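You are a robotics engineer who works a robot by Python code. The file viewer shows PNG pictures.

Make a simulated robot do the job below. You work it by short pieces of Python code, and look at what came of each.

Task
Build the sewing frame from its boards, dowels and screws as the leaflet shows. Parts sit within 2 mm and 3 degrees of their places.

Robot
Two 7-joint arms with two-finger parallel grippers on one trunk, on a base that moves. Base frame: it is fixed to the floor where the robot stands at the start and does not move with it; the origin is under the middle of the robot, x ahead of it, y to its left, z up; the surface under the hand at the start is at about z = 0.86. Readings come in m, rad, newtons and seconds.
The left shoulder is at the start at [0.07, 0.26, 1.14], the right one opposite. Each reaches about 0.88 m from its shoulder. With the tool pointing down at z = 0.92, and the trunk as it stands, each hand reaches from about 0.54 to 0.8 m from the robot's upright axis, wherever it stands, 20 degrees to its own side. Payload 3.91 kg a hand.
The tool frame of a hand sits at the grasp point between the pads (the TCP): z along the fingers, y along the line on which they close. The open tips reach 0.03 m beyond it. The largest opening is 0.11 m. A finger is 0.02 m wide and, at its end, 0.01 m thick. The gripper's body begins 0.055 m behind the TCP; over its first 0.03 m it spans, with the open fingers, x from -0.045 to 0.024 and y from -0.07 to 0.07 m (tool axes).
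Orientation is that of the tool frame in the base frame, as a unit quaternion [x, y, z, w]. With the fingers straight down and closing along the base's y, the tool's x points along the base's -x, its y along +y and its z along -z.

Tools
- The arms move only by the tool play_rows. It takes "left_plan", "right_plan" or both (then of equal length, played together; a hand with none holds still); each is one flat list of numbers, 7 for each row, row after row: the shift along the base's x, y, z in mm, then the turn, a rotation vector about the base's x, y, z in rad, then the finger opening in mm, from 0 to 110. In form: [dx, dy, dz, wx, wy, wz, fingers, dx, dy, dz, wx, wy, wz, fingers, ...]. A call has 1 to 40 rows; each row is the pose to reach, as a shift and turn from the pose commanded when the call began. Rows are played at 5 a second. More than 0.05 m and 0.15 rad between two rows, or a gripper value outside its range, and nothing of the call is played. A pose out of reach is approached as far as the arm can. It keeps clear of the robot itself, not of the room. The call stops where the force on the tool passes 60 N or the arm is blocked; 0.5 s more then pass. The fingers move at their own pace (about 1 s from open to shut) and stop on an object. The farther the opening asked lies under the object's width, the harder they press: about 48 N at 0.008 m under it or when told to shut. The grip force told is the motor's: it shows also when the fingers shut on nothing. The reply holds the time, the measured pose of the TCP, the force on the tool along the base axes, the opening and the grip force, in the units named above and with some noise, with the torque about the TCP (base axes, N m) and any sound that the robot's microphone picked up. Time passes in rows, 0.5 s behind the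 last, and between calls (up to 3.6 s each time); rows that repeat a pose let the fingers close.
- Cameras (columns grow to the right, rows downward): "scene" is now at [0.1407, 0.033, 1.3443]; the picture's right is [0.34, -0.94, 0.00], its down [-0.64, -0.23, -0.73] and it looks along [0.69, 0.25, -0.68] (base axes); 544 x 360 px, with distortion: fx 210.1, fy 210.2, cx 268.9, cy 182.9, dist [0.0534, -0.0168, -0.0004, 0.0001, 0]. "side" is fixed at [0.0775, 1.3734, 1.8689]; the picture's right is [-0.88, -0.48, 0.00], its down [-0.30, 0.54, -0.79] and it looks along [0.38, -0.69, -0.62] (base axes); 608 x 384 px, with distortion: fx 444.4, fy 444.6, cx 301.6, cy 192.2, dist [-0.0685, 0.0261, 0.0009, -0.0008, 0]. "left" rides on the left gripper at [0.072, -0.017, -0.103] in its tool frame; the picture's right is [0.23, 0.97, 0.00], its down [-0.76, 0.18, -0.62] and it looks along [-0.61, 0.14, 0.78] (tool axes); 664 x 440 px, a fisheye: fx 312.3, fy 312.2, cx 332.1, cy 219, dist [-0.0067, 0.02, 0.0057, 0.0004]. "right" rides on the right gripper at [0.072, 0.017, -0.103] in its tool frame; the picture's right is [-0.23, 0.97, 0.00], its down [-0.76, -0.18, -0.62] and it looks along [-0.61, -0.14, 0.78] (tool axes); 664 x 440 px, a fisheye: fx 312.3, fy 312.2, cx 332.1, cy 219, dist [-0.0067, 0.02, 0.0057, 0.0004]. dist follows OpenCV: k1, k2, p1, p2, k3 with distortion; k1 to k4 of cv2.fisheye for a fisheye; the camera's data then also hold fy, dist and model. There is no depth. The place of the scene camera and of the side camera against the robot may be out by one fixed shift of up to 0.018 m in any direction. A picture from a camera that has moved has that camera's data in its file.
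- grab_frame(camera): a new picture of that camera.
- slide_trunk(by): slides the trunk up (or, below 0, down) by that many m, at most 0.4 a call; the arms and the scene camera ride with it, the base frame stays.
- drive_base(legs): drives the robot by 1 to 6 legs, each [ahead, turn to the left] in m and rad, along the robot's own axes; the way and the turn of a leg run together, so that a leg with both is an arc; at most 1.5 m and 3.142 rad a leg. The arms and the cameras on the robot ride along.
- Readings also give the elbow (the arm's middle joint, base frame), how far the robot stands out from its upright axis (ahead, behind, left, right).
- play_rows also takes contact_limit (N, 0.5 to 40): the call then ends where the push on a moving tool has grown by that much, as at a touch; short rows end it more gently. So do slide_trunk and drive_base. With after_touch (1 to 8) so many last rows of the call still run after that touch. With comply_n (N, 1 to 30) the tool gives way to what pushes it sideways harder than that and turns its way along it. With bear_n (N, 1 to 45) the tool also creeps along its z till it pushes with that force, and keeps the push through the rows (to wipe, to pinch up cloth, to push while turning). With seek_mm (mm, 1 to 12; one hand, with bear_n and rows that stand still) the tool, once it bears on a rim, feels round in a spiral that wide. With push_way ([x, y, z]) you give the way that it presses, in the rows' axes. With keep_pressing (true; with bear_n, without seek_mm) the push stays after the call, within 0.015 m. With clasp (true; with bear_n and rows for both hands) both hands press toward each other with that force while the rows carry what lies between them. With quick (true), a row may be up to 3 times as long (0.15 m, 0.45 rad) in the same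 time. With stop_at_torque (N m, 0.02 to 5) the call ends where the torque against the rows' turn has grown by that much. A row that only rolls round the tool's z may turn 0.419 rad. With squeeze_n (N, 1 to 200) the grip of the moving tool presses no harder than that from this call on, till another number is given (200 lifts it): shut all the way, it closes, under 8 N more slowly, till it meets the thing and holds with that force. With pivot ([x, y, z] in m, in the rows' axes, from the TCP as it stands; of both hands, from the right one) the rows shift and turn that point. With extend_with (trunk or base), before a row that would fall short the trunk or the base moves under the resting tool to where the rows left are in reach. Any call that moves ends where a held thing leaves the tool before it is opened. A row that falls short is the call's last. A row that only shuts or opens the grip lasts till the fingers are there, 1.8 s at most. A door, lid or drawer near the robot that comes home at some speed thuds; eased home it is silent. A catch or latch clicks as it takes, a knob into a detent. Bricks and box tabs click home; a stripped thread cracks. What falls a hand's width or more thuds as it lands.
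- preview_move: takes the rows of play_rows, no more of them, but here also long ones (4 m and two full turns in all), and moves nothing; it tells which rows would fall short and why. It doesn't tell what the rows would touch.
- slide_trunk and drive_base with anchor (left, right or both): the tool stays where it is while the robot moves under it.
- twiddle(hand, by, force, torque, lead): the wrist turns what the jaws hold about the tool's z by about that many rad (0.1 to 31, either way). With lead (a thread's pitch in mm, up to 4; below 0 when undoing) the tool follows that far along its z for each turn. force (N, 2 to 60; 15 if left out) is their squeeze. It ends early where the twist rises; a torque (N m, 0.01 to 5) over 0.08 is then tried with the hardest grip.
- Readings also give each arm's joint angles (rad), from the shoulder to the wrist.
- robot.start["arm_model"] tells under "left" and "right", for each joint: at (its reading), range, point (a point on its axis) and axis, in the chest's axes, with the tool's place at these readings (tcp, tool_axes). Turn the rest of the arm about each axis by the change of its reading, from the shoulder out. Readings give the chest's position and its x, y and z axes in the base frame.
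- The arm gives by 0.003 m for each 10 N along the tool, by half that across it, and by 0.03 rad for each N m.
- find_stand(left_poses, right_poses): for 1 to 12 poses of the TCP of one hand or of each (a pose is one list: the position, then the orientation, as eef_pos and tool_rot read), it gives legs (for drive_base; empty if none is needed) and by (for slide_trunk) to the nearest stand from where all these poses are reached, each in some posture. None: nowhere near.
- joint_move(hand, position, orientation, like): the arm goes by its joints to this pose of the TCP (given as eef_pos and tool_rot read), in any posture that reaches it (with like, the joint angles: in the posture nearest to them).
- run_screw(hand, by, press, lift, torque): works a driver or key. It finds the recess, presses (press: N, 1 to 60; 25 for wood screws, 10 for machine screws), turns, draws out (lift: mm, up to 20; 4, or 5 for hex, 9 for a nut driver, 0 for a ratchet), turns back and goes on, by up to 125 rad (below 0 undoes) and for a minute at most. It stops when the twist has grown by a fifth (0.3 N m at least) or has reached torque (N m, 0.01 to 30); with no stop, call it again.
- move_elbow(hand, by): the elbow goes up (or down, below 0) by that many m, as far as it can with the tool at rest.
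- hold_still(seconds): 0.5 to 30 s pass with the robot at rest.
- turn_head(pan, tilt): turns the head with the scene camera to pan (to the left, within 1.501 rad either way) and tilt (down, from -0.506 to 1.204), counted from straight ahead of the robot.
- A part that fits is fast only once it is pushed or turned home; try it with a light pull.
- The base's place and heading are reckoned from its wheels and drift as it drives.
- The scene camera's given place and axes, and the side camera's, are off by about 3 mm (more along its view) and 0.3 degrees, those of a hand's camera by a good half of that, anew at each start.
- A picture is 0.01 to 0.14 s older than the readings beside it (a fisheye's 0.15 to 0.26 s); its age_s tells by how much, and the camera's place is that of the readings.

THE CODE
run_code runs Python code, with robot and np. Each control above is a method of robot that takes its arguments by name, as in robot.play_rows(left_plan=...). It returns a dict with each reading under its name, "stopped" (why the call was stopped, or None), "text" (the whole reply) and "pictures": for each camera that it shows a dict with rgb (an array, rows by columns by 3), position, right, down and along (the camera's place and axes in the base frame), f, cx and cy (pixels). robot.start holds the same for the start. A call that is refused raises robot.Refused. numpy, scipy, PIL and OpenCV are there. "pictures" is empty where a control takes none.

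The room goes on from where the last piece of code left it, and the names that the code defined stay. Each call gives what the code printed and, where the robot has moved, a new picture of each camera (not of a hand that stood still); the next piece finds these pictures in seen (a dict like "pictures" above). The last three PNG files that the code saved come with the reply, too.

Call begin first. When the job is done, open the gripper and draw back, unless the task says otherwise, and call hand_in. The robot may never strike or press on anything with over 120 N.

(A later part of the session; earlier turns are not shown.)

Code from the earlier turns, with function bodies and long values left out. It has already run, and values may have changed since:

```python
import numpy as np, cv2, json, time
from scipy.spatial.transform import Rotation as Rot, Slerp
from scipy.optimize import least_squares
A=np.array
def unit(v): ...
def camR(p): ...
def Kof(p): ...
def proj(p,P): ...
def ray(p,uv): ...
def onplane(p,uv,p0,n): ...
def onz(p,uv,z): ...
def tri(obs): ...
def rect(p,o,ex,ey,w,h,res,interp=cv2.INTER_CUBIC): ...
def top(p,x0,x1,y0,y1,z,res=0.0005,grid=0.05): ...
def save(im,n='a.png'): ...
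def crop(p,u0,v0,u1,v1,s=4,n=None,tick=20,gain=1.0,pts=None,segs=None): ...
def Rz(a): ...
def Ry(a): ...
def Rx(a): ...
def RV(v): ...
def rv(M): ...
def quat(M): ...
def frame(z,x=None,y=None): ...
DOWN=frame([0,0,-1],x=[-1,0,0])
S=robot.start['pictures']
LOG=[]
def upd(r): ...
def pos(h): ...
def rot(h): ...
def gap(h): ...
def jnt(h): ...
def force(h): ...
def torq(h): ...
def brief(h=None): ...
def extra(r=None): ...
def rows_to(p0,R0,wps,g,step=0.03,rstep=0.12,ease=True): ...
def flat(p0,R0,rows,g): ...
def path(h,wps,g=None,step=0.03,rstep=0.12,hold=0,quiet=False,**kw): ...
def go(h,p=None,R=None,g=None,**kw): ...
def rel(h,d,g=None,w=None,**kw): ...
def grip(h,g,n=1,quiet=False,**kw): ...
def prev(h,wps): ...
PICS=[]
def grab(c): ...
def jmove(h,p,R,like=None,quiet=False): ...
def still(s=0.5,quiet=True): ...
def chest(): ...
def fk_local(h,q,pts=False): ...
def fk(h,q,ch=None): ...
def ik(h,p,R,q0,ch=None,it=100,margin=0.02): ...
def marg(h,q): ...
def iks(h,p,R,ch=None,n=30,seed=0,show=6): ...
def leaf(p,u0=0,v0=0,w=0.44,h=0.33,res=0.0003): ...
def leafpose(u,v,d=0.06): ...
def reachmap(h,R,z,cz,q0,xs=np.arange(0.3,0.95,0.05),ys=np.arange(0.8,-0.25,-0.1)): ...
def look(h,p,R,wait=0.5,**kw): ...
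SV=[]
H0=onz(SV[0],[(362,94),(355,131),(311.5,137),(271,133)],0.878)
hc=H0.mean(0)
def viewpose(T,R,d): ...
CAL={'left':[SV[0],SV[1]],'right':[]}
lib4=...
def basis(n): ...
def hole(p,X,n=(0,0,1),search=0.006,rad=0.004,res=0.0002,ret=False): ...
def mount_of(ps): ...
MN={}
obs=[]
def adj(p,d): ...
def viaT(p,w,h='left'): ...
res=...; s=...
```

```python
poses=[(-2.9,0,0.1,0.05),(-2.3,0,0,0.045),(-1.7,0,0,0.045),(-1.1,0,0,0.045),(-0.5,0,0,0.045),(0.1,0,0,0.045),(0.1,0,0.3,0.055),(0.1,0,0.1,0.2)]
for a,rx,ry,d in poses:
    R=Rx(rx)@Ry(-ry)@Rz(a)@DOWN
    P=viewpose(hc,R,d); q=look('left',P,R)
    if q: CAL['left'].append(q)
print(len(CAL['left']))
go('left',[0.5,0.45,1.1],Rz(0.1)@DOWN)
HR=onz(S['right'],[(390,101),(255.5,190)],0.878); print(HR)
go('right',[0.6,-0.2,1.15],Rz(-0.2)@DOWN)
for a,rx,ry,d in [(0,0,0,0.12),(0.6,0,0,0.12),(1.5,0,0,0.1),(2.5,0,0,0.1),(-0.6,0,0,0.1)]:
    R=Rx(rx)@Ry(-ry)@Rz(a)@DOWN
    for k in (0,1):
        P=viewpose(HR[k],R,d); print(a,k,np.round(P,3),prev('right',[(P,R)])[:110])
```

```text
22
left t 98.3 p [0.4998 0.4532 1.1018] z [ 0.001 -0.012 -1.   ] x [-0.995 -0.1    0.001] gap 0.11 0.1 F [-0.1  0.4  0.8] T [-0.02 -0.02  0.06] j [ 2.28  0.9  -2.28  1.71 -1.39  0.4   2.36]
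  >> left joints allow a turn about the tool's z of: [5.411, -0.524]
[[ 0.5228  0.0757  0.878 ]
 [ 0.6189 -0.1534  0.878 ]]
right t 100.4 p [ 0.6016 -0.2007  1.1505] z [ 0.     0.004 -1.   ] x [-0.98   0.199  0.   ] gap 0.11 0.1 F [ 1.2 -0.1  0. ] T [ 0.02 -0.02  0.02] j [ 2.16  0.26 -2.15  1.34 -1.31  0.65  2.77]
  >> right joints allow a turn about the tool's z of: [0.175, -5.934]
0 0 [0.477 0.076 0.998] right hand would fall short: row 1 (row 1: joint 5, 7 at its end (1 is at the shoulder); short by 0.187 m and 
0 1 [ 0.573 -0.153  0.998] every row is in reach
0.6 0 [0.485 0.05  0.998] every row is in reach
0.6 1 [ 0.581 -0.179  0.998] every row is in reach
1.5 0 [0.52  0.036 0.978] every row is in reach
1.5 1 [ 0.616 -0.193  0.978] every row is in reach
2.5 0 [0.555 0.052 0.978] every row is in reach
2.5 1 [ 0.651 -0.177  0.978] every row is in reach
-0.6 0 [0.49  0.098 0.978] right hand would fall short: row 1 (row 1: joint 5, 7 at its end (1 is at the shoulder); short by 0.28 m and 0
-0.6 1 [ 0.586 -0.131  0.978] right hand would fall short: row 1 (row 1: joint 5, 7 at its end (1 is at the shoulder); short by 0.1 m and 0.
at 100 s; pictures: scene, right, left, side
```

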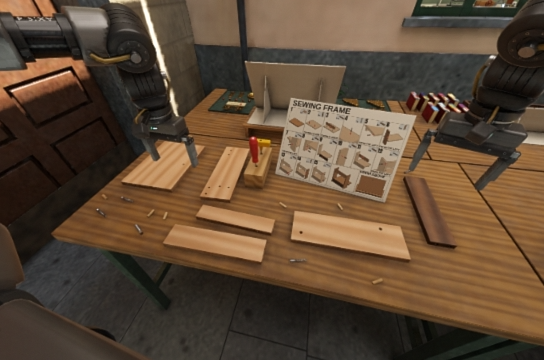

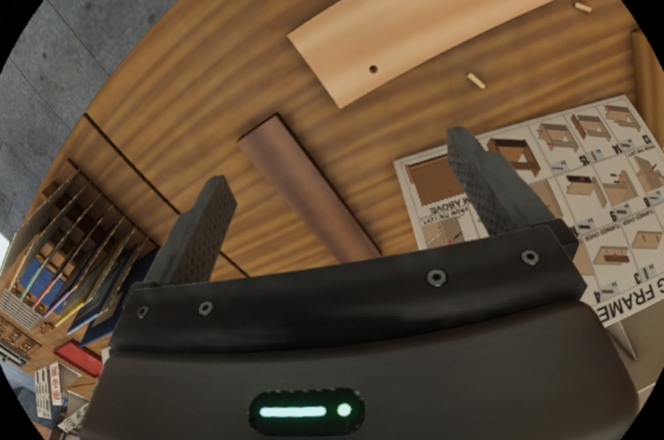

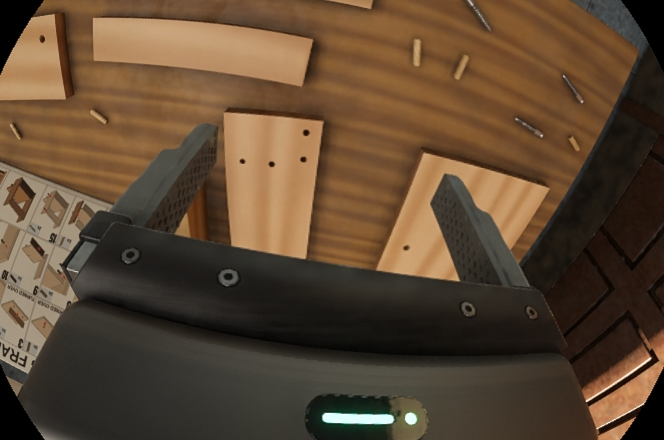

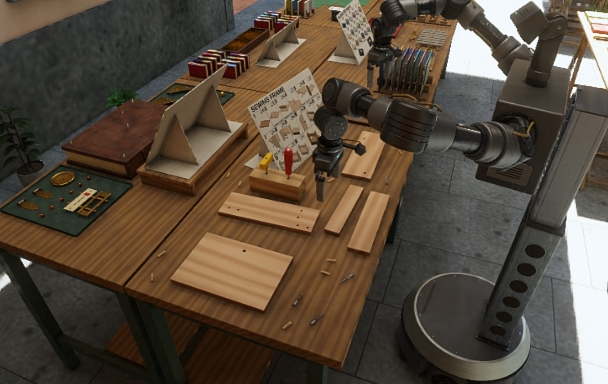

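```python
CAL['right']=[]
for k,a,rx,ry,d in [(1,0,0,0,0.12),(1,0.1,0,0.5,0.1),(1,0.1,0,0,0.045),(1,0.7,0,0,0.045),(1,0.7,0.4,0.1,0.09),(1,1.5,0,0,0.045),(1,1.5,0,0,0.15),(1,1.5,0.4,0,0.12),(1,2.2,0,0.1,0.045),(1,2.9,0,0.15,0.05),(1,2.9,0,0.5,0.1),
                    (0,2.9,0,0.2,0.1),(0,2.9,0.2,0.1,0.05),(0,2.2,0,0,0.045),(0,1.5,0,0,0.045),(0,1.5,0.1,0.5,0.1),(0,0.9,0,0,0.045),(0,0.7,0,0.1,0.13),(0,0.8,0,0.1,0.2)]:
    R=Rx(rx)@Ry(-ry)@Rz(a)@DOWN
    P=viewpose(HR[k],R,d); q=look('right',P,R)
    if q: CAL['right'].append(q)
go('right',[0.55,-0.25,1.12],Rz(0.3)@DOWN)
tiles=[]
for q in CAL['right']:
    tiles.append(np.vstack([top(q,X[0]-0.015,X[0]+0.015,X[1]-0.015,X[1]+0.015,0.878,0.0002,grid=0) for X in HR]))
while len(tiles)%7: tiles.append(tiles[0]*0)
save(np.vstack([np.hstack(tiles[i:i+7]) for i in range(0,len(tiles),7)]),'a.png')
```

```text
SKIP [ 0.536  -0.1574  0.9467] right hand would fall short: row 1 (row 1: joint 5, 7 at its end (1 is at the shoulder); short by 0.007 m and 0.052 rad; the last pose is in reach with the trunk moved by 0.05 m; with extend_with the robot looks for a place from which the rows are in reach)
right t 139.2 p [ 0.5505 -0.2503  1.1191] z [-0.003  0.004 -1.   ] x [-0.955 -0.297  0.001] gap 0.11 0.0 F [ 0.2 -0.2  0.4] T [-0.01 -0.02  0.  ] j [ 2.18  0.47 -2.14  1.67 -1.25  0.52  2.4 ]
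  >> right joints allow a turn about the tool's z of: [0.524, -5.411]
at 139 s; pictures: scene, right, side, a.png
```

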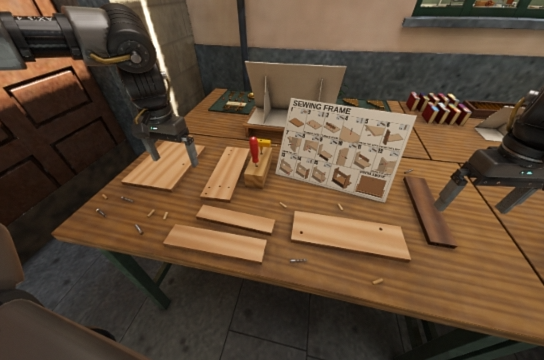

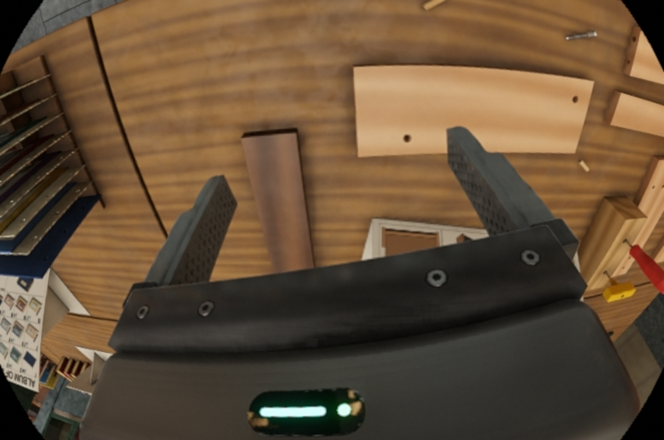

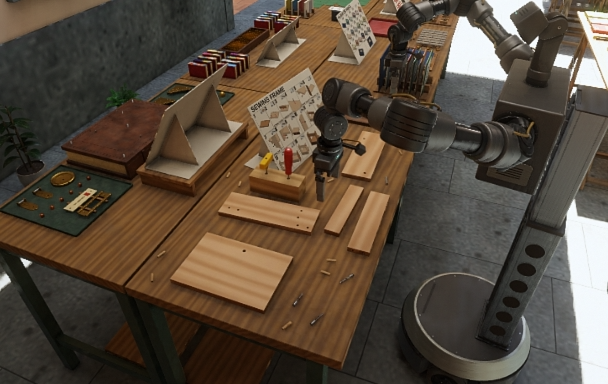

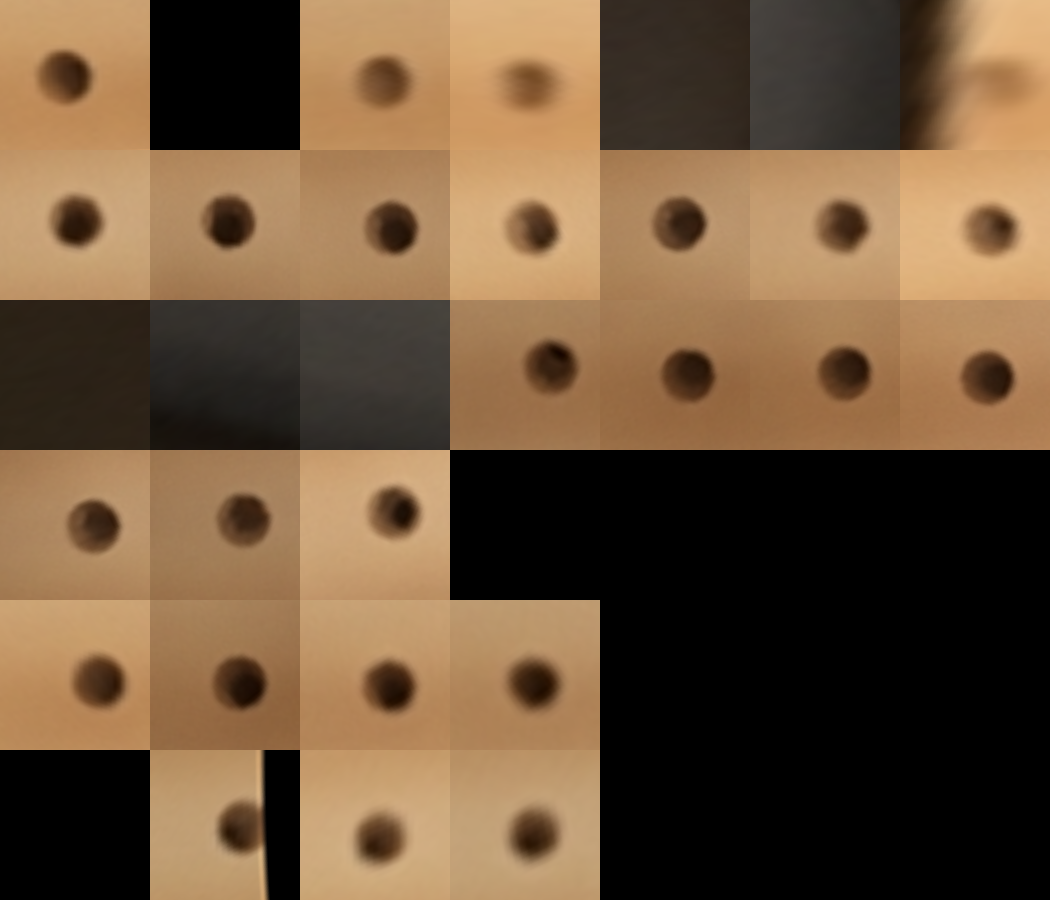

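```python
lib5=r'''
from scipy.ndimage import map_coordinates, gaussian_filter
def gray(p,ch=None):
    im=p['rgb'].astype(np.float32)
    return im[...,0]*0.5+im[...,1]*0.4+im[...,2]*0.1 if ch is None else im@A(ch,np.float32)
def samp(g,uv): return map_coordinates(g,[uv[...,1],uv[...,0]],order=3,mode='nearest',prefilter=True)
def rim(p,X,n=(0,0,1),rad=0.004,search=0.006,sign=1):
    """edge fit of a hole's rim; gives pixel, point, diameter, rms(mm)"""
    e1,e2=basis(n); X=A(X,float)
    if search>0: X=hole(p,X,n,search,rad)[1]
    g=gray(p); an=np.arange(48)*2*np.pi/48; dirs=np.cos(an)[:,None]*e1+np.sin(an)[:,None]*e2
    rs=np.arange(rad-0.0022,rad+0.0022,0.00005)
    for it in range(2):
        P=X+dirs[:,None,:]*rs[None,:,None]; v=samp(g,proj(p,P))
        dv=sign*np.gradient(gaussian_filter(v,(0,4)),axis=1); k=dv.argmax(1); w=dv.max(1)
        pts=np.c_[np.cos(an),np.sin(an)]*rs[k][:,None]; w=np.clip(w/np.median(w),0.05,1)
        s=least_squares(lambda x:w*(np.hypot(*(pts-x[:2]).T)-x[2])*1000,[0,0,rad],loss='soft_l1',f_scale=0.15,x_scale=0.001)
        X=X+s.x[0]*e1+s.x[1]*e2
    return proj(p,X),X,2*s.x[2],float(np.sqrt(np.mean(s.fun**2)))
def adj(p,d):
    q=dict(p); R=camR(p); q['position']=p['position']+R@d[:3]; R2=R@RV(d[3:6])
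    q['right'],q['down'],q['along']=R2[:,0],R2[:,1],R2[:,2]; return q
'''
open('lib5.py','w').write(lib5); exec(lib5)
for h in ('left','right'): MN[h]=mount_of([p for p in PICS if p['name']==h and p['id'] not in range(13,20)])
print(MN)
def calib(h,lm,rad,sel):
    base=[viaT(p,0.5,h) for p in CAL[h]]; ob=[]
    for i,q in enumerate(base):
        for j in range(len(lm)):
            if not sel(i,j): continue
            uv,P,d,e=rim(q,lm[j],rad=rad)
            if e<0.3: ob.append((i,j,uv,d,e))
            else: print('skip',i,j,e)
    print('dia',[np.round(np.mean([o[3] for o in ob if o[1]==j])*1000,2) for j in range(len(lm))])
    n=len(base); L=len(lm)
    def res(x):
        X=x[6:6+3*L].reshape(-1,3); nz=x[6+3*L:].reshape(n,6)
        qs=[adj(p,x[:6]+nz[i]) for i,p in enumerate(base)]
        return np.concatenate([(proj(qs[i],X[j])-uv)/0.15 for i,j,uv,d,e in ob]+[(nz/A([4e-4]*3+[1e-3]*3)).ravel(),x[:6]/A([2e-3]*3+[4e-3]*3)])
    s=least_squares(res,np.r_[np.zeros(6),np.ravel(lm),np.zeros(6*n)],x_scale=0.001)
    sd=np.sqrt(np.diag(np.linalg.inv(s.jac.T@s.jac)))
    print(h,s.x[:6]*1000,'sd',sd[:6]*1000,'\n',s.x[6:6+3*L].reshape(-1,3),sd[6:6+3*L]*1000,'chi2/n',2*s.cost/(2*len(ob)))
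    return s.x[:6],s.x[6:6+3*L].reshape(-1,3)
CD={}
CD['left'],HLU=calib('left',H0+A([0.001,0.002,0]),0.004,lambda i,j:True)
CD['right'],HRU=calib('right',HR+A([0,-0.002,0]),0.0055,lambda i,j:(j==1 and (i<10 or i>=16)) or (j==0 and (i>=10 or i==0)))
```

```text
mount [ 0.0729 -0.0169 -0.1036] [0.0009 0.0008 0.0007] [0.0015 0.0012 0.0017]
mount [ 0.0723  0.0168 -0.1035] [0.001  0.001  0.0009] [0.0014 0.0015 0.0013]
{'left': (array([ 0.0729, -0.0169, -0.1036]), array([[ 0.2271, -0.7617, -0.6068],
       [ 0.9739,  0.1774,  0.1418],
       [-0.0003, -0.6232,  0.7821]])), 'right': (array([ 0.0723,  0.0168, -0.1035]), array([[-0.227 , -0.762 , -0.6065],
       [ 0.9739, -0.1776, -0.1414],
       [ 0.    , -0.6228,  0.7824]]))}
dia [np.float64(7.64), np.float64(7.58), np.float64(7.5), np.float64(6.83)]
left [-0.3523  1.039   4.079  -0.9982  3.805  -0.4618] sd [0.2846 0.389  0.5741 1.2087 1.4104 1.5953] 
 [[0.5692 0.444  0.8776]
 [0.6025 0.4505 0.8776]
 [0.6204 0.4162 0.8776]
 [0.6272 0.3809 0.8776]] [0.1479 0.1328 0.4527 0.1361 0.129  0.4562 0.1413 0.1273 0.4577 0.1738 0.1632 0.4598] chi2/n 0.5988041058170572
skip 1 1 0.38675324334075284
dia [np.float64(10.21), np.float64(10.08)]
right [-0.2573  0.5173  1.095  -2.4883 -1.8298 -4.0283] sd [0.3452 0.5518 0.7283 2.1184 1.3965 1.259 ] 
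 [[ 0.5226  0.0734  0.8785]
 [ 0.6196 -0.1552  0.8787]] [0.2281 0.2209 0.6416 0.2109 0.2187 0.6583] chi2/n 0.8964732779943405
at 139 s; pictures: none, as the robot has not moved
```

```python
lib6=r'''
def cal(p):
    if p.get('cal') or p['name'] not in CD: return p
    h=p['name']; q=viaT(p,0.5,h); t,Rm=MN[h]
    R=camR(q)@Rm.T; q['tR']=R; q['tp']=q['position']-R@t
    q=adj(q,CD[h]); q['cal']=True; return q
def tcam(p):
    """the same picture with the camera's data in the tool frame"""
    h=p['name']; t,Rm=MN[h]; q=dict(p); q['position']=t; q['right'],q['down'],q['along']=Rm[:,0],Rm[:,1],Rm[:,2]
    return adj(q,CD[h])
def grab(c):
    r=robot.grab_frame(camera=c)
    p=r['pictures'][c]; p['name']=c; p['id']=len(PICS)
    if c in('left','right'): p['tp']=pos(c); p['tR']=rot(c); p['q']=jnt(c); p['gap']=gap(c); p=cal(p)
    PICS.append(p); return p
def shot(c,w=0.5):
    still(w); return grab(c)
def tile(ims,nc=2,n=None):
    H=max(i.shape[0] for i in ims); W=max(i.shape[1] for i in ims)
    ims=[np.pad(i,((0,H-i.shape[0]),(0,W-i.shape[1]),(0,0))) for i in ims]
    while len(ims)%nc: ims.append(ims[0]*0)
    o=np.vstack([np.hstack(ims[i:i+nc]) for i in range(0,len(ims),nc)])
    if n: save(o,n)
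    return o
'''
open('lib6.py','w').write(lib6); exec(lib6)
for i in range(len(PICS)): PICS[i]=cal(PICS[i])
SV=[cal(p) for p in SV]
V={}
V['base']=look('left',[0.62,0.66,1.17],Ry(-0.25)@Rz(0.1)@DOWN)
V['LU']=look('left',[0.68,0.48,1.17],Ry(-0.25)@Rz(0.1)@DOWN)
V['strips']=look('left',[0.52,0.30,1.1],Rz(-0.2)@DOWN)
V['RU']=look('right',[0.60,-0.06,1.1],Rz(0.2)@DOWN)
V['dark']=look('right',[0.70,-0.3,1.15],Ry(-0.2)@Rz(0.1)@DOWN)
tile([v['rgb'] for v in V.values() if v],2,'a.png')
```

```text
SKIP [0.62, 0.66, 1.17] left hand would fall short: row 1 (row 1: joint 3 at its end (1 is at the shoulder); short by 0.032 m and 0.035 rad; another posture of the arm reaches the last pose; with extend_with the robot looks for a place from which the rows are in reach)
at 150 s; pictures: scene, right, left, side, a.png
```

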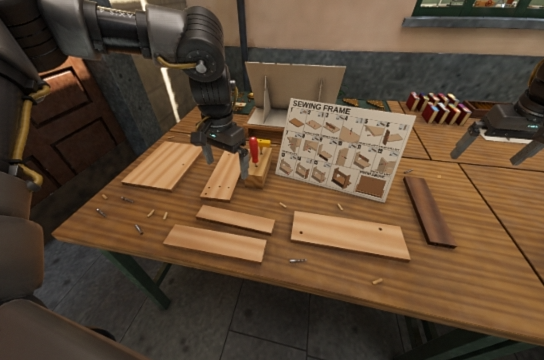

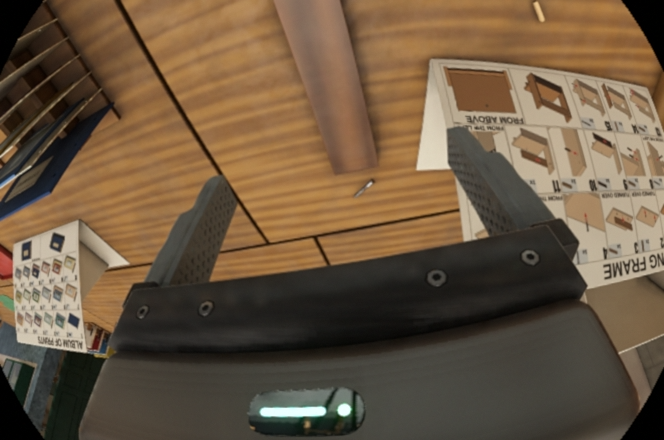

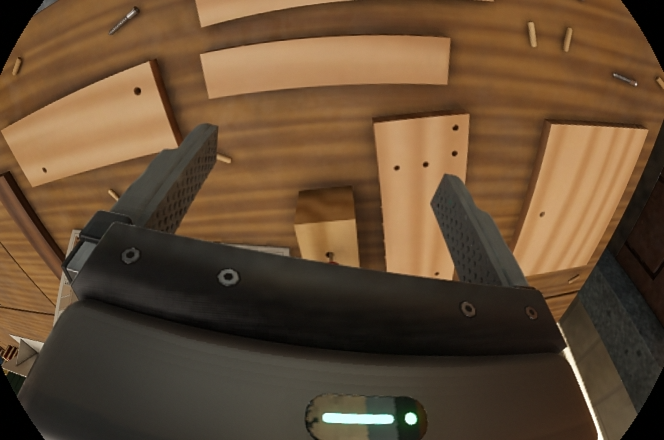

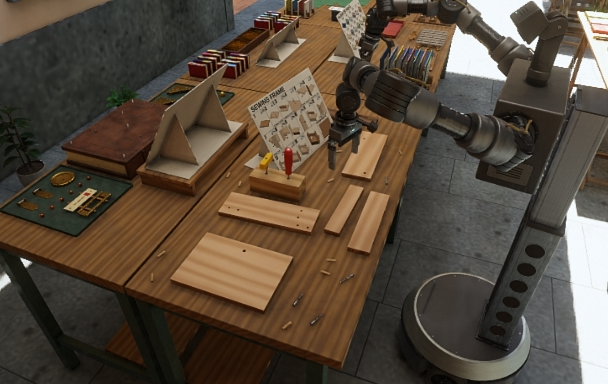

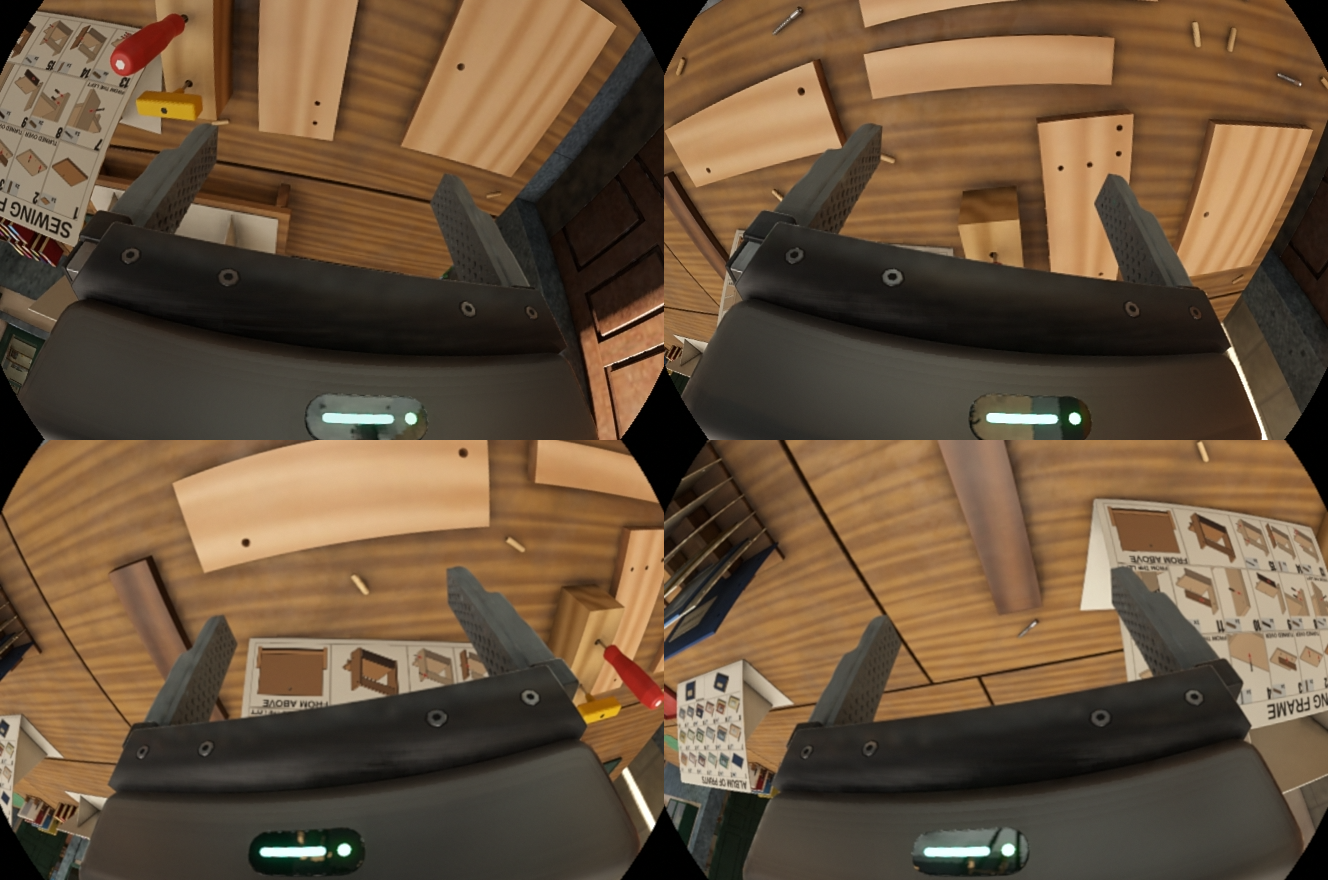

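```python
lib7=r'''
BODY={'left':[(0,440),(0,300),(55,262),(80,205),(125,205),(135,220),(530,280),(575,340),(664,380),(664,440)],
      'right':[(664,440),(664,300),(605,262),(580,210),(540,215),(125,278),(100,340),(0,400),(0,440)]}
def fingerboxes(g):
    bs=[]
    for s in (-1,1):
        bs.append((A([0,s*(g/2+0.005),0.012]),np.eye(3),A([0.0115,0.0065,0.0195])))
        bs.append((A([0,s*(g/2+0.008),-0.03]),np.eye(3),A([0.014,0.0095,0.032])))
    return bs
def hitbox(o,P,b,eps=3e-4):
    """does the segment o->P pass through box b before P"""
    c,R,hs=b; o2=(o-c)@R; d=(P-o)@R; hs=hs-eps
    with np.errstate(divide='ignore',invalid='ignore'):
        t1=(-hs-o2)/d; t2=(hs-o2)/d
    tn=np.minimum(t1,t2).max(-1); tf=np.maximum(t1,t2).min(-1)
    return (tn<tf)&(tn<1)&(tf>0)
def vis(p,P,boxes=()):
    uv=proj(p,P); H,W=p['rgb'].shape[:2]
    ok=(uv[:,0]>6)&(uv[:,0]<W-7)&(uv[:,1]>6)&(uv[:,1]<H-7)&((P-p['position'])@p['along']>0.01)
    if p['name'] in BODY:
        ok&=np.hypot(uv[:,0]-p['cx'],uv[:,1]-p['cy'])<345
        poly=A(BODY[p['name']],np.int32); ok&=A([cv2.pointPolygonTest(poly,(float(u),float(v)),True)<-5 for u,v in uv],bool)
        for c,R,hs in fingerboxes(p.get('gap',0.11)): ok&=~hitbox(p['position'],P,(p['tp']+p['tR']@c,p['tR'],hs),-0.0015)
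    for b in boxes: ok&=~hitbox(p['position'],P,b)
    return ok
EDG=[]
for ax in range(3):
    for s1 in(-1,1):
        for s2 in(-1,1):
            a=np.zeros(3);b=np.zeros(3); o=[i for i in range(3) if i!=ax]
            a[ax]=-1;b[ax]=1;a[o[0]]=b[o[0]]=s1;a[o[1]]=b[o[1]]=s2; EDG.append((a,b,ax))
def edgepts(boxes,ds=0.006,margin=0.002):
    out=[]
    for k,(c,R,hs) in enumerate(boxes):
        for e,(a,b,ax) in enumerate(EDG):
            L=2*hs[ax]; n=max(3,int((L-2*margin)/ds)+1)
            for s in np.linspace(margin/L,1-margin/L,n): out.append((k,e,ax,*(a+(b-a)*s)))
    return A(out)
def place(boxes,E):
    P=np.zeros((len(E),3)); T=np.zeros((len(E),3))
    for k,(c,R,hs) in enumerate(boxes):
        m=E[:,0]==k; P[m]=c+(E[m,3:]*hs)@R.T; T[m]=R.T[E[m,2].astype(int)]
    return P,T
def smooth(p):
    if 'sm' not in p or True:
        return cv2.GaussianBlur(np.log(p['rgb'].astype(np.float32)+25),(0,0),0.7)
def findedges(p,boxes,E,w,occl=(),skip=None,sm=None):
    P,T=place(boxes,E); ok=vis(p,P,list(boxes)+list(occl))
    if skip is not None: ok&=~skip(P,E,p)
    idx=np.where(ok)[0]
    if not len(idx): return idx,np.zeros((0,2)),np.zeros((0,2)),np.zeros(0)
    uv=proj(p,P[idx]); t=proj(p,P[idx]+T[idx]*1e-4)-uv; t/=np.linalg.norm(t,axis=1)[:,None]+1e-12; n=np.c_[-t[:,1],t[:,0]]
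    s=np.arange(-w-1,w+1.01,0.25); prof=0
    for o in (-2,-1,0,1,2):
        q=(uv[:,None]+n[:,None]*s[None,:,None]+t[:,None]*o).astype(np.float32)
        prof=prof+cv2.remap(sm,q[...,0],q[...,1],cv2.INTER_CUBIC,borderMode=cv2.BORDER_REPLICATE)/5
    prof=np.exp(prof); 
    g=np.linalg.norm(prof[:,4:]-prof[:,:-4],axis=2); s=s[2:-2]
    gw=g*np.exp(-0.5*(s/(w*0.9))**2); k=np.clip(gw.argmax(1),1,len(s)-2); ar=np.arange(len(k))
    for _ in range(4):
        k=np.clip(k+(g[ar,k+1]>g[ar,k])*1-(g[ar,k-1]>g[ar,k])*1,1,len(s)-2)
    a,b,c=g[ar,k-1],g[ar,k],g[ar,k+1]; off=np.clip(0.5*(a-c)/(a-2*b+c-1e-9),-1,1)*0.25
    good=(b>4)&(k>1)&(k<len(s)-2)
    return idx[good],(uv+n*(s[k]+off)[:,None])[good],n[good],np.clip(b[good]/15,0.2,1)
def fitboxes(pics,fn,x0,ws=(8,4,2.5,2),occl=(),skip=None,prior=None,ds=0.006,verbose=True):
    x=A(x0,float); E=edgepts(fn(x),ds); sms=[smooth(p) for p in pics]
    for w in ws:
        F=[findedges(p,fn(x),E,w,occl,skip,sm) for p,sm in zip(pics,sms)]
        def res(x):
            P,_=place(fn(x),E)
            r=[((proj(p,P[i])-uv)*n).sum(1)*wt for p,(i,uv,n,wt) in zip(pics,F) if len(i)]
            if prior is not None: r.append((x-A(x0))/A(prior)*0.5)
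            return np.concatenate(r)
        s=least_squares(res,x,loss='cauchy',f_scale=max(0.35,w/6),x_scale=0.001); x=s.x
    if verbose: print('n',[len(f[0]) for f in F],'med %.2f'%np.median(np.abs(s.fun)),'in %.2f'%np.mean(np.abs(s.fun)<0.7))
    return x
def overlay(p,boxes,s=2,n=None,pts=None,box=None,occl=(),gain=1.0,pad=25):
    E=edgepts(boxes,0.003,0.0001); P,_=place(boxes,E); ok=vis(p,P,list(boxes)+list(occl)); uv=proj(p,P)
    if box is None:
        q=uv[ok] if ok.any() else A([[0,0],[700,500]]); box=(q[:,0].min()-pad,q[:,1].min()-pad,q[:,0].max()+pad,q[:,1].max()+pad)
    box=(max(int(box[0]),0),max(int(box[1]),0),box[2],box[3])
    c=crop(p,*box,s=s,gain=gain,pts=None if pts is None else proj(p,A(pts,float)))
    for q in uv[ok]:
        x=int(round((q[0]-box[0]+.5)*s-.5)); y=int(round((q[1]-box[1]+.5)*s-.5))
        if 0<=x<c.shape[1]-1 and 0<=y<c.shape[0]-1: c[y:y+2,x:x+1]=(0,255,0)
    if n: save(c,n)
    return c
'''
open('lib7.py','w').write(lib7); exec(lib7)
ZT=0.86
def flatbox(x): return [(A([x[0],x[1],x[5]-x[6]/2]),Rz(x[2]),A([x[3]/2,x[4]/2,x[6]/2]))]
calL=[PICS[p['id']] for p in CAL['left']]; calR=[PICS[p['id']] for p in CAL['right']]
init={'base':[0.685,0.683,0.11,0.30,0.21,0.878,0.018],'LU':[0.725,0.415,0.195,0.33,0.115,0.878,0.018],'foot':[0.503,0.275,0.08+np.pi/2,0.27,0.05,0.878,0.018],
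      'bar':[0.405,0.29,0.15+np.pi/2,0.30,0.07,0.878,0.018],'RU':[0.572,-0.067,0.16+np.pi/2,0.33,0.115,0.878,0.018],'dark':[0.78,-0.315,0.2,0.30,0.07,0.878,0.018]}
S0L=dict(S['left'],name='left',tp=A(robot.start['left_eef_pos']),tR=Rot.from_quat(robot.start['left_tool_rot']).as_matrix()); S0L=cal(S0L)
S0R=dict(S['right'],name='right',tp=A(robot.start['right_eef_pos']),tR=Rot.from_quat(robot.start['right_tool_rot']).as_matrix()); S0R=cal(S0R)
V['dark2']=shot('right')
allb=[flatbox(v)[0] for v in init.values()]
tile([overlay(p,allb,1,box=(0,0,664,300)) for p in (S0L,S0R,V['LU'],V['strips'],V['RU'],V['dark'])],2,'a.png')
```

```text
at 151 s; pictures: scene, side, a.png
```

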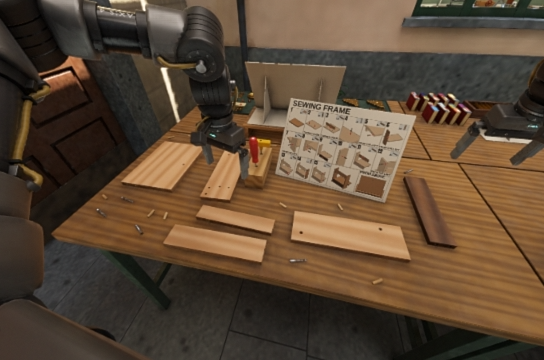

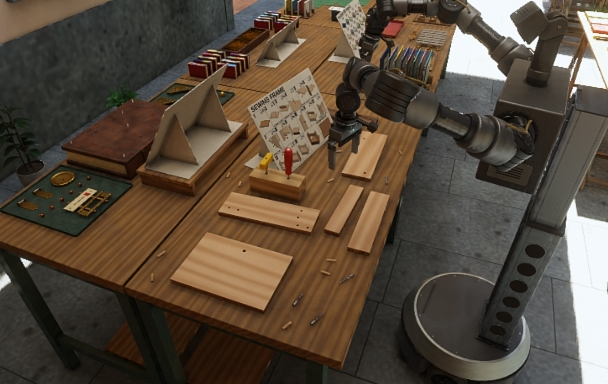

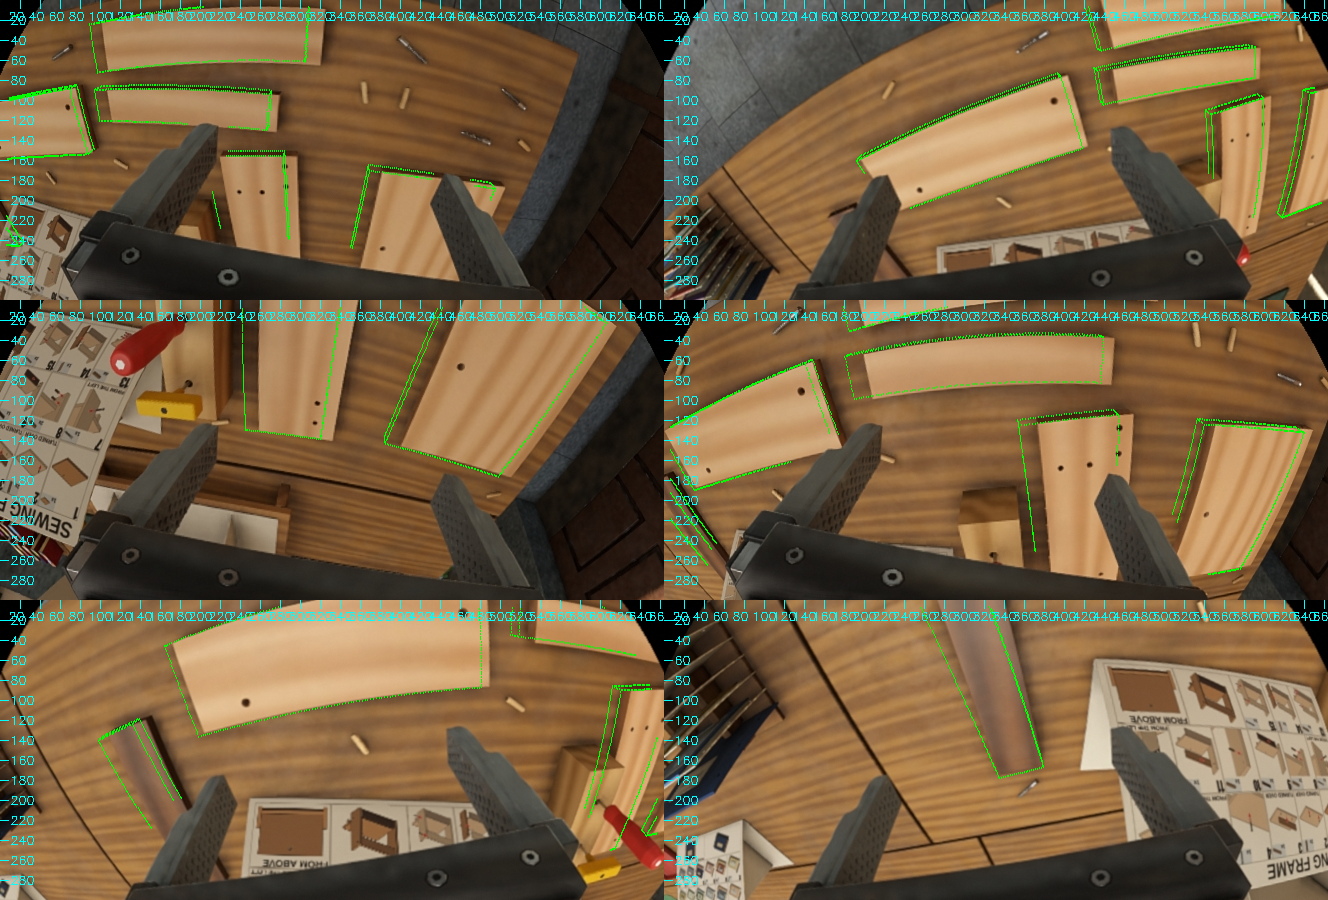

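```python
sh={'base':(0.002,0.018),'LU':(0.002,0.017),'foot':(0.0,0.014),'bar':(0,0.017),'RU':(0,0.008),'dark':(-0.002,0.010)}
use={'base':[S0L,V['LU'],V['strips']]+SV[:3]+calL[-1:],'LU':[V['LU'],V['strips']]+calL[::2],'foot':[S0L,S0R,V['strips'],SV[3]]+calL[-1:]+calR[-5:],
     'bar':[S0L,S0R,V['strips'],SV[3]]+calR[-8:],'RU':[S0R,V['RU']]+calR[::2],'dark':[V['RU'],V['dark']]+calR[:2]+calR[7:10]}
FB={}
for k in init:
    x=A(init[k]); x[:2]+=sh[k]
    x=fitboxes(use[k],flatbox,x,ws=(8,5,3,2,2),prior=[.02,.02,.1,.02,.02,.002,.002]); FB[k]=x; print(k,x)
allb=[flatbox(v)[0] for v in FB.values()]
tile([overlay(p,allb,1,box=(0,0,664,300)) for p in (S0L,S0R,V['LU'],V['strips'],V['RU'],V['dark'])],2,'a.png')
```

```text
n [114, 271, 138, 100, 152, 61, 108] med 0.15 in 0.97
base [ 0.6792  0.7035  0.1318  0.2982  0.2095  0.8788 -0.    ]
n [176, 138, 166, 123, 204, 113, 222, 157, 158, 92, 135, 58, 103] med 0.33 in 0.78
LU [0.7225 0.4339 0.1936 0.3293 0.1126 0.8774 0.    ]
n [200, 216, 224, 180, 149, 0, 0, 0, 20, 60] med 0.22 in 0.88
foot [0.5039 0.2928 1.6566 0.2593 0.0513 0.8797 0.    ]
n [230, 117, 45, 140, 0, 0, 0, 0, 0, 95, 158, 116] med 0.18 in 0.95
bar [ 0.4055  0.3084  1.7107  0.3015  0.0698  0.8794 -0.    ]
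n [265, 229, 209, 103, 89, 128, 11, 164, 107, 90, 269] med 0.15 in 0.83
RU [ 0.5709 -0.058   1.7251  0.3303  0.1124  0.8777  0.    ]
n [91, 200, 13, 32, 0, 23, 72] med 0.17 in 0.88
dark [ 0.7784 -0.3053  0.1293  0.3012  0.0688  0.8754 -0.    ]
at 151 s; pictures: a.png
```

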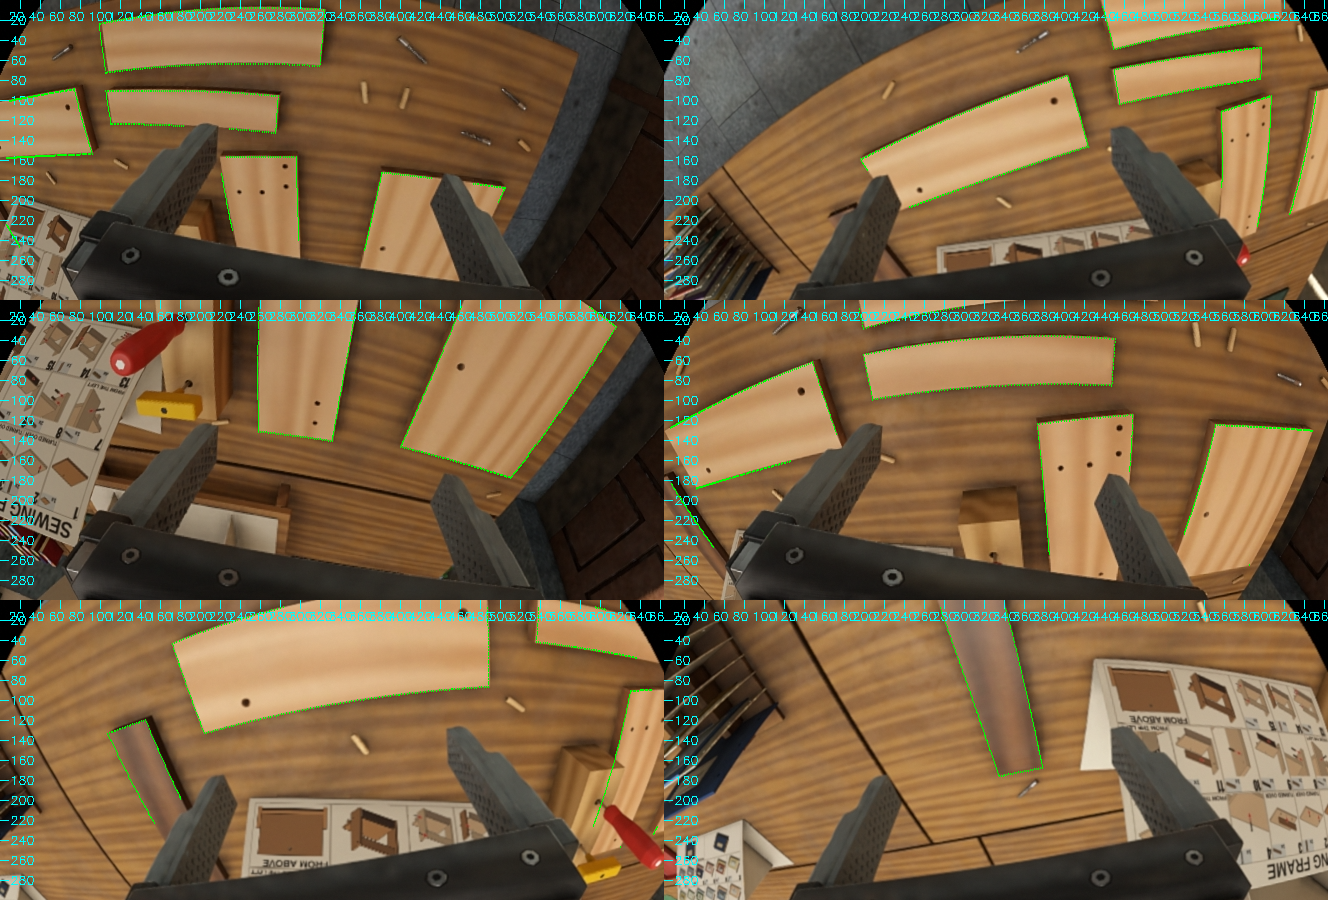

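```python
def loc(k,X):
    x=FB[k]; return (Rz(x[2]).T@(A(X)-A([x[0],x[1],x[5]])).T).T*1000
print('LU',loc('LU',HLU))
for uv in [(317.5,103.5),(315,123)]:
    X=onz(V['LU'],uv,0.878); r=rim(V['LU'],X,search=0.003); print(loc('LU',r[1]),r[2:])
print('RU',loc('RU',HRU))
for p,uv in [(V['LU'],(460.5,67)),(SV[1],(264,222))]:
    X=onz(p,uv,0.878); r=rim(p,X,rad=0.0055,search=0.003); print('base',loc('base',r[1]),r[2:])
t=top(SV[2],0.33,0.56,0.5,0.84,0.864,0.0003,grid=0.02); save(t,'a.png')
```

```text
LU [[-148.519    39.412     0.2447]
 [-114.5495   39.3567    0.2726]
 [-103.6047    2.2974    0.259 ]
 [-103.6527  -33.6862    0.2337]]
[102.6835  27.7059   0.6416] (np.float64(0.007113125617387269), 0.2473817156570443)
[136.4885  27.6256   0.6416] (np.float64(0.0058314834458579904), 0.22374962854298228)
RU [[ 137.2934   27.4609    0.822 ]
 [-103.5567  -33.1924    1.0488]]
base [  0.1756 -73.394   -0.7751] (np.float64(0.010210779142585504), 0.14389227043945296)
base [  0.5654 -73.7708  -0.7751] (np.float64(0.009678700141192202), 0.23233871132980619)
at 151 s; pictures: a.png
```

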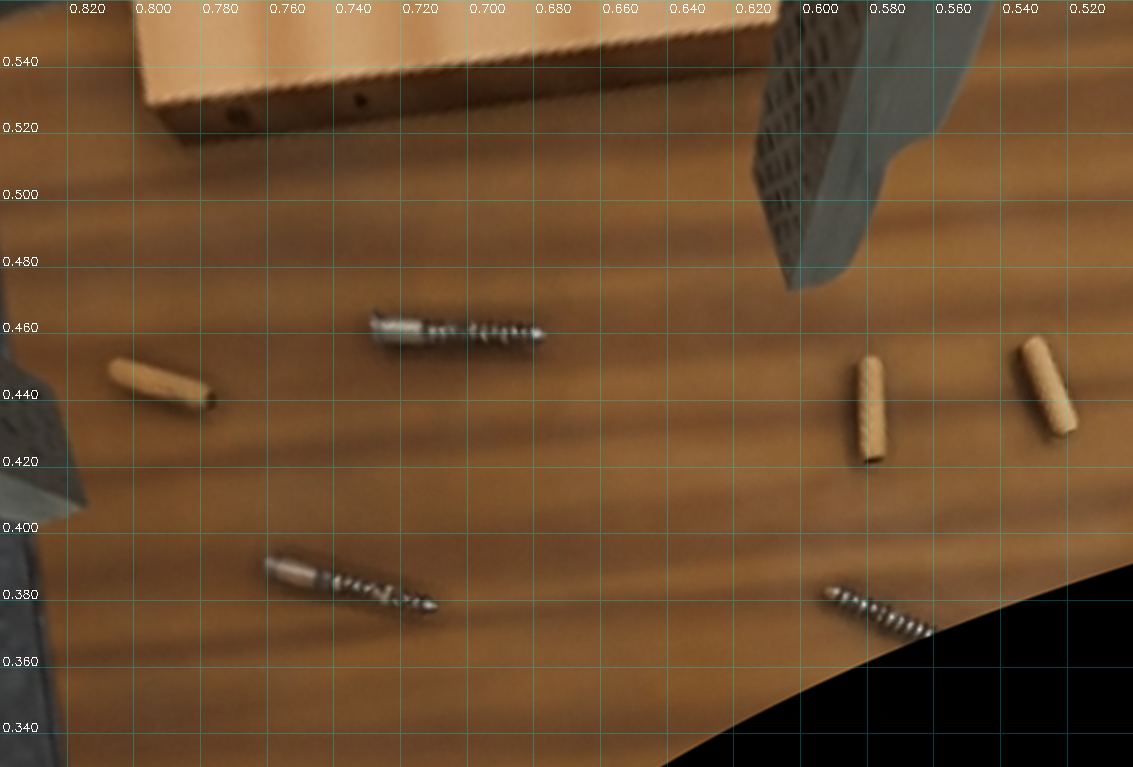

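```python
R=Rx(-0.55)@Rz(-np.pi/2)@DOWN; print(R)
T=A([0.461,0.728,0.865]); P=T-R@A([-0.005,0,0.055]); print(P, P+R@A([0.072,0,-0.103]))
print(prev('left',[([0.45,0.6,1.05],Rz(-0.8)@DOWN),(P+A([0,0,0.08]),R),(P,R)]))
o=iks('left',P,R,show=4)
```

```text
[[-0.      1.      0.    ]
 [ 0.8525  0.     -0.5227]
 [-0.5227 -0.     -0.8525]]
[0.461  0.761  0.9093] [0.461  0.8762 0.9595]
left hand would fall short: row 2, 3 (row 2: joint 3, 5 at its end (1 is at the shoulder); short by 0.074 m and 0.401 rad; no clear posture reaches the last pose from here; it does with the base 0.2 m ahead and 0.0 to the left and the trunk moved by -0.15; it does with the tool turned by [0.367, -0.314, 0.192] rad about the base axes; with extend_with the robot looks for a place from which the rows are in reach)
at 151 s; pictures: scene, side
```

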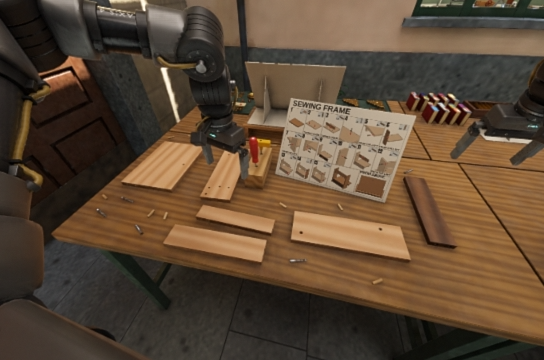

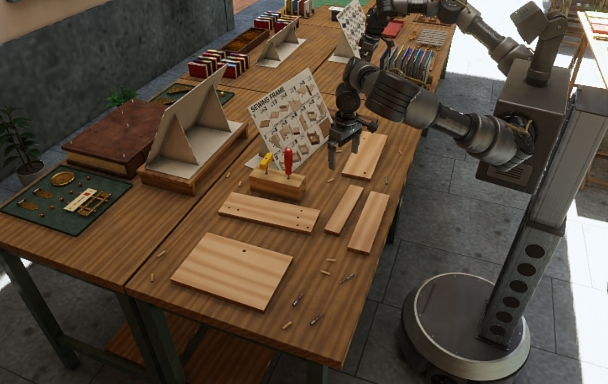

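```python
ims=[];HP=[]
for pan,tilt in [(1.4,0.7),(0.8,0.9),(-1.3,0.7),(0.0,1.1)]:
    upd(robot.turn_head(pan=pan,tilt=tilt)); p=grab('scene'); HP.append(p); ims.append(p['rgb'])
tile(ims,2,'a.png')
save(top(HP[0],-1.0,1.5,0,2.5,0.0,0.003,0.25),'b.png')
save(top(SV[2],0.22,0.56,0.55,0.9,0.86,0.0005,0.02),'c.png')
upd(robot.turn_head(pan=0.0,tilt=0.8))
```

```text
at 160 s; pictures: scene, side, a.png, b.png, c.png
```

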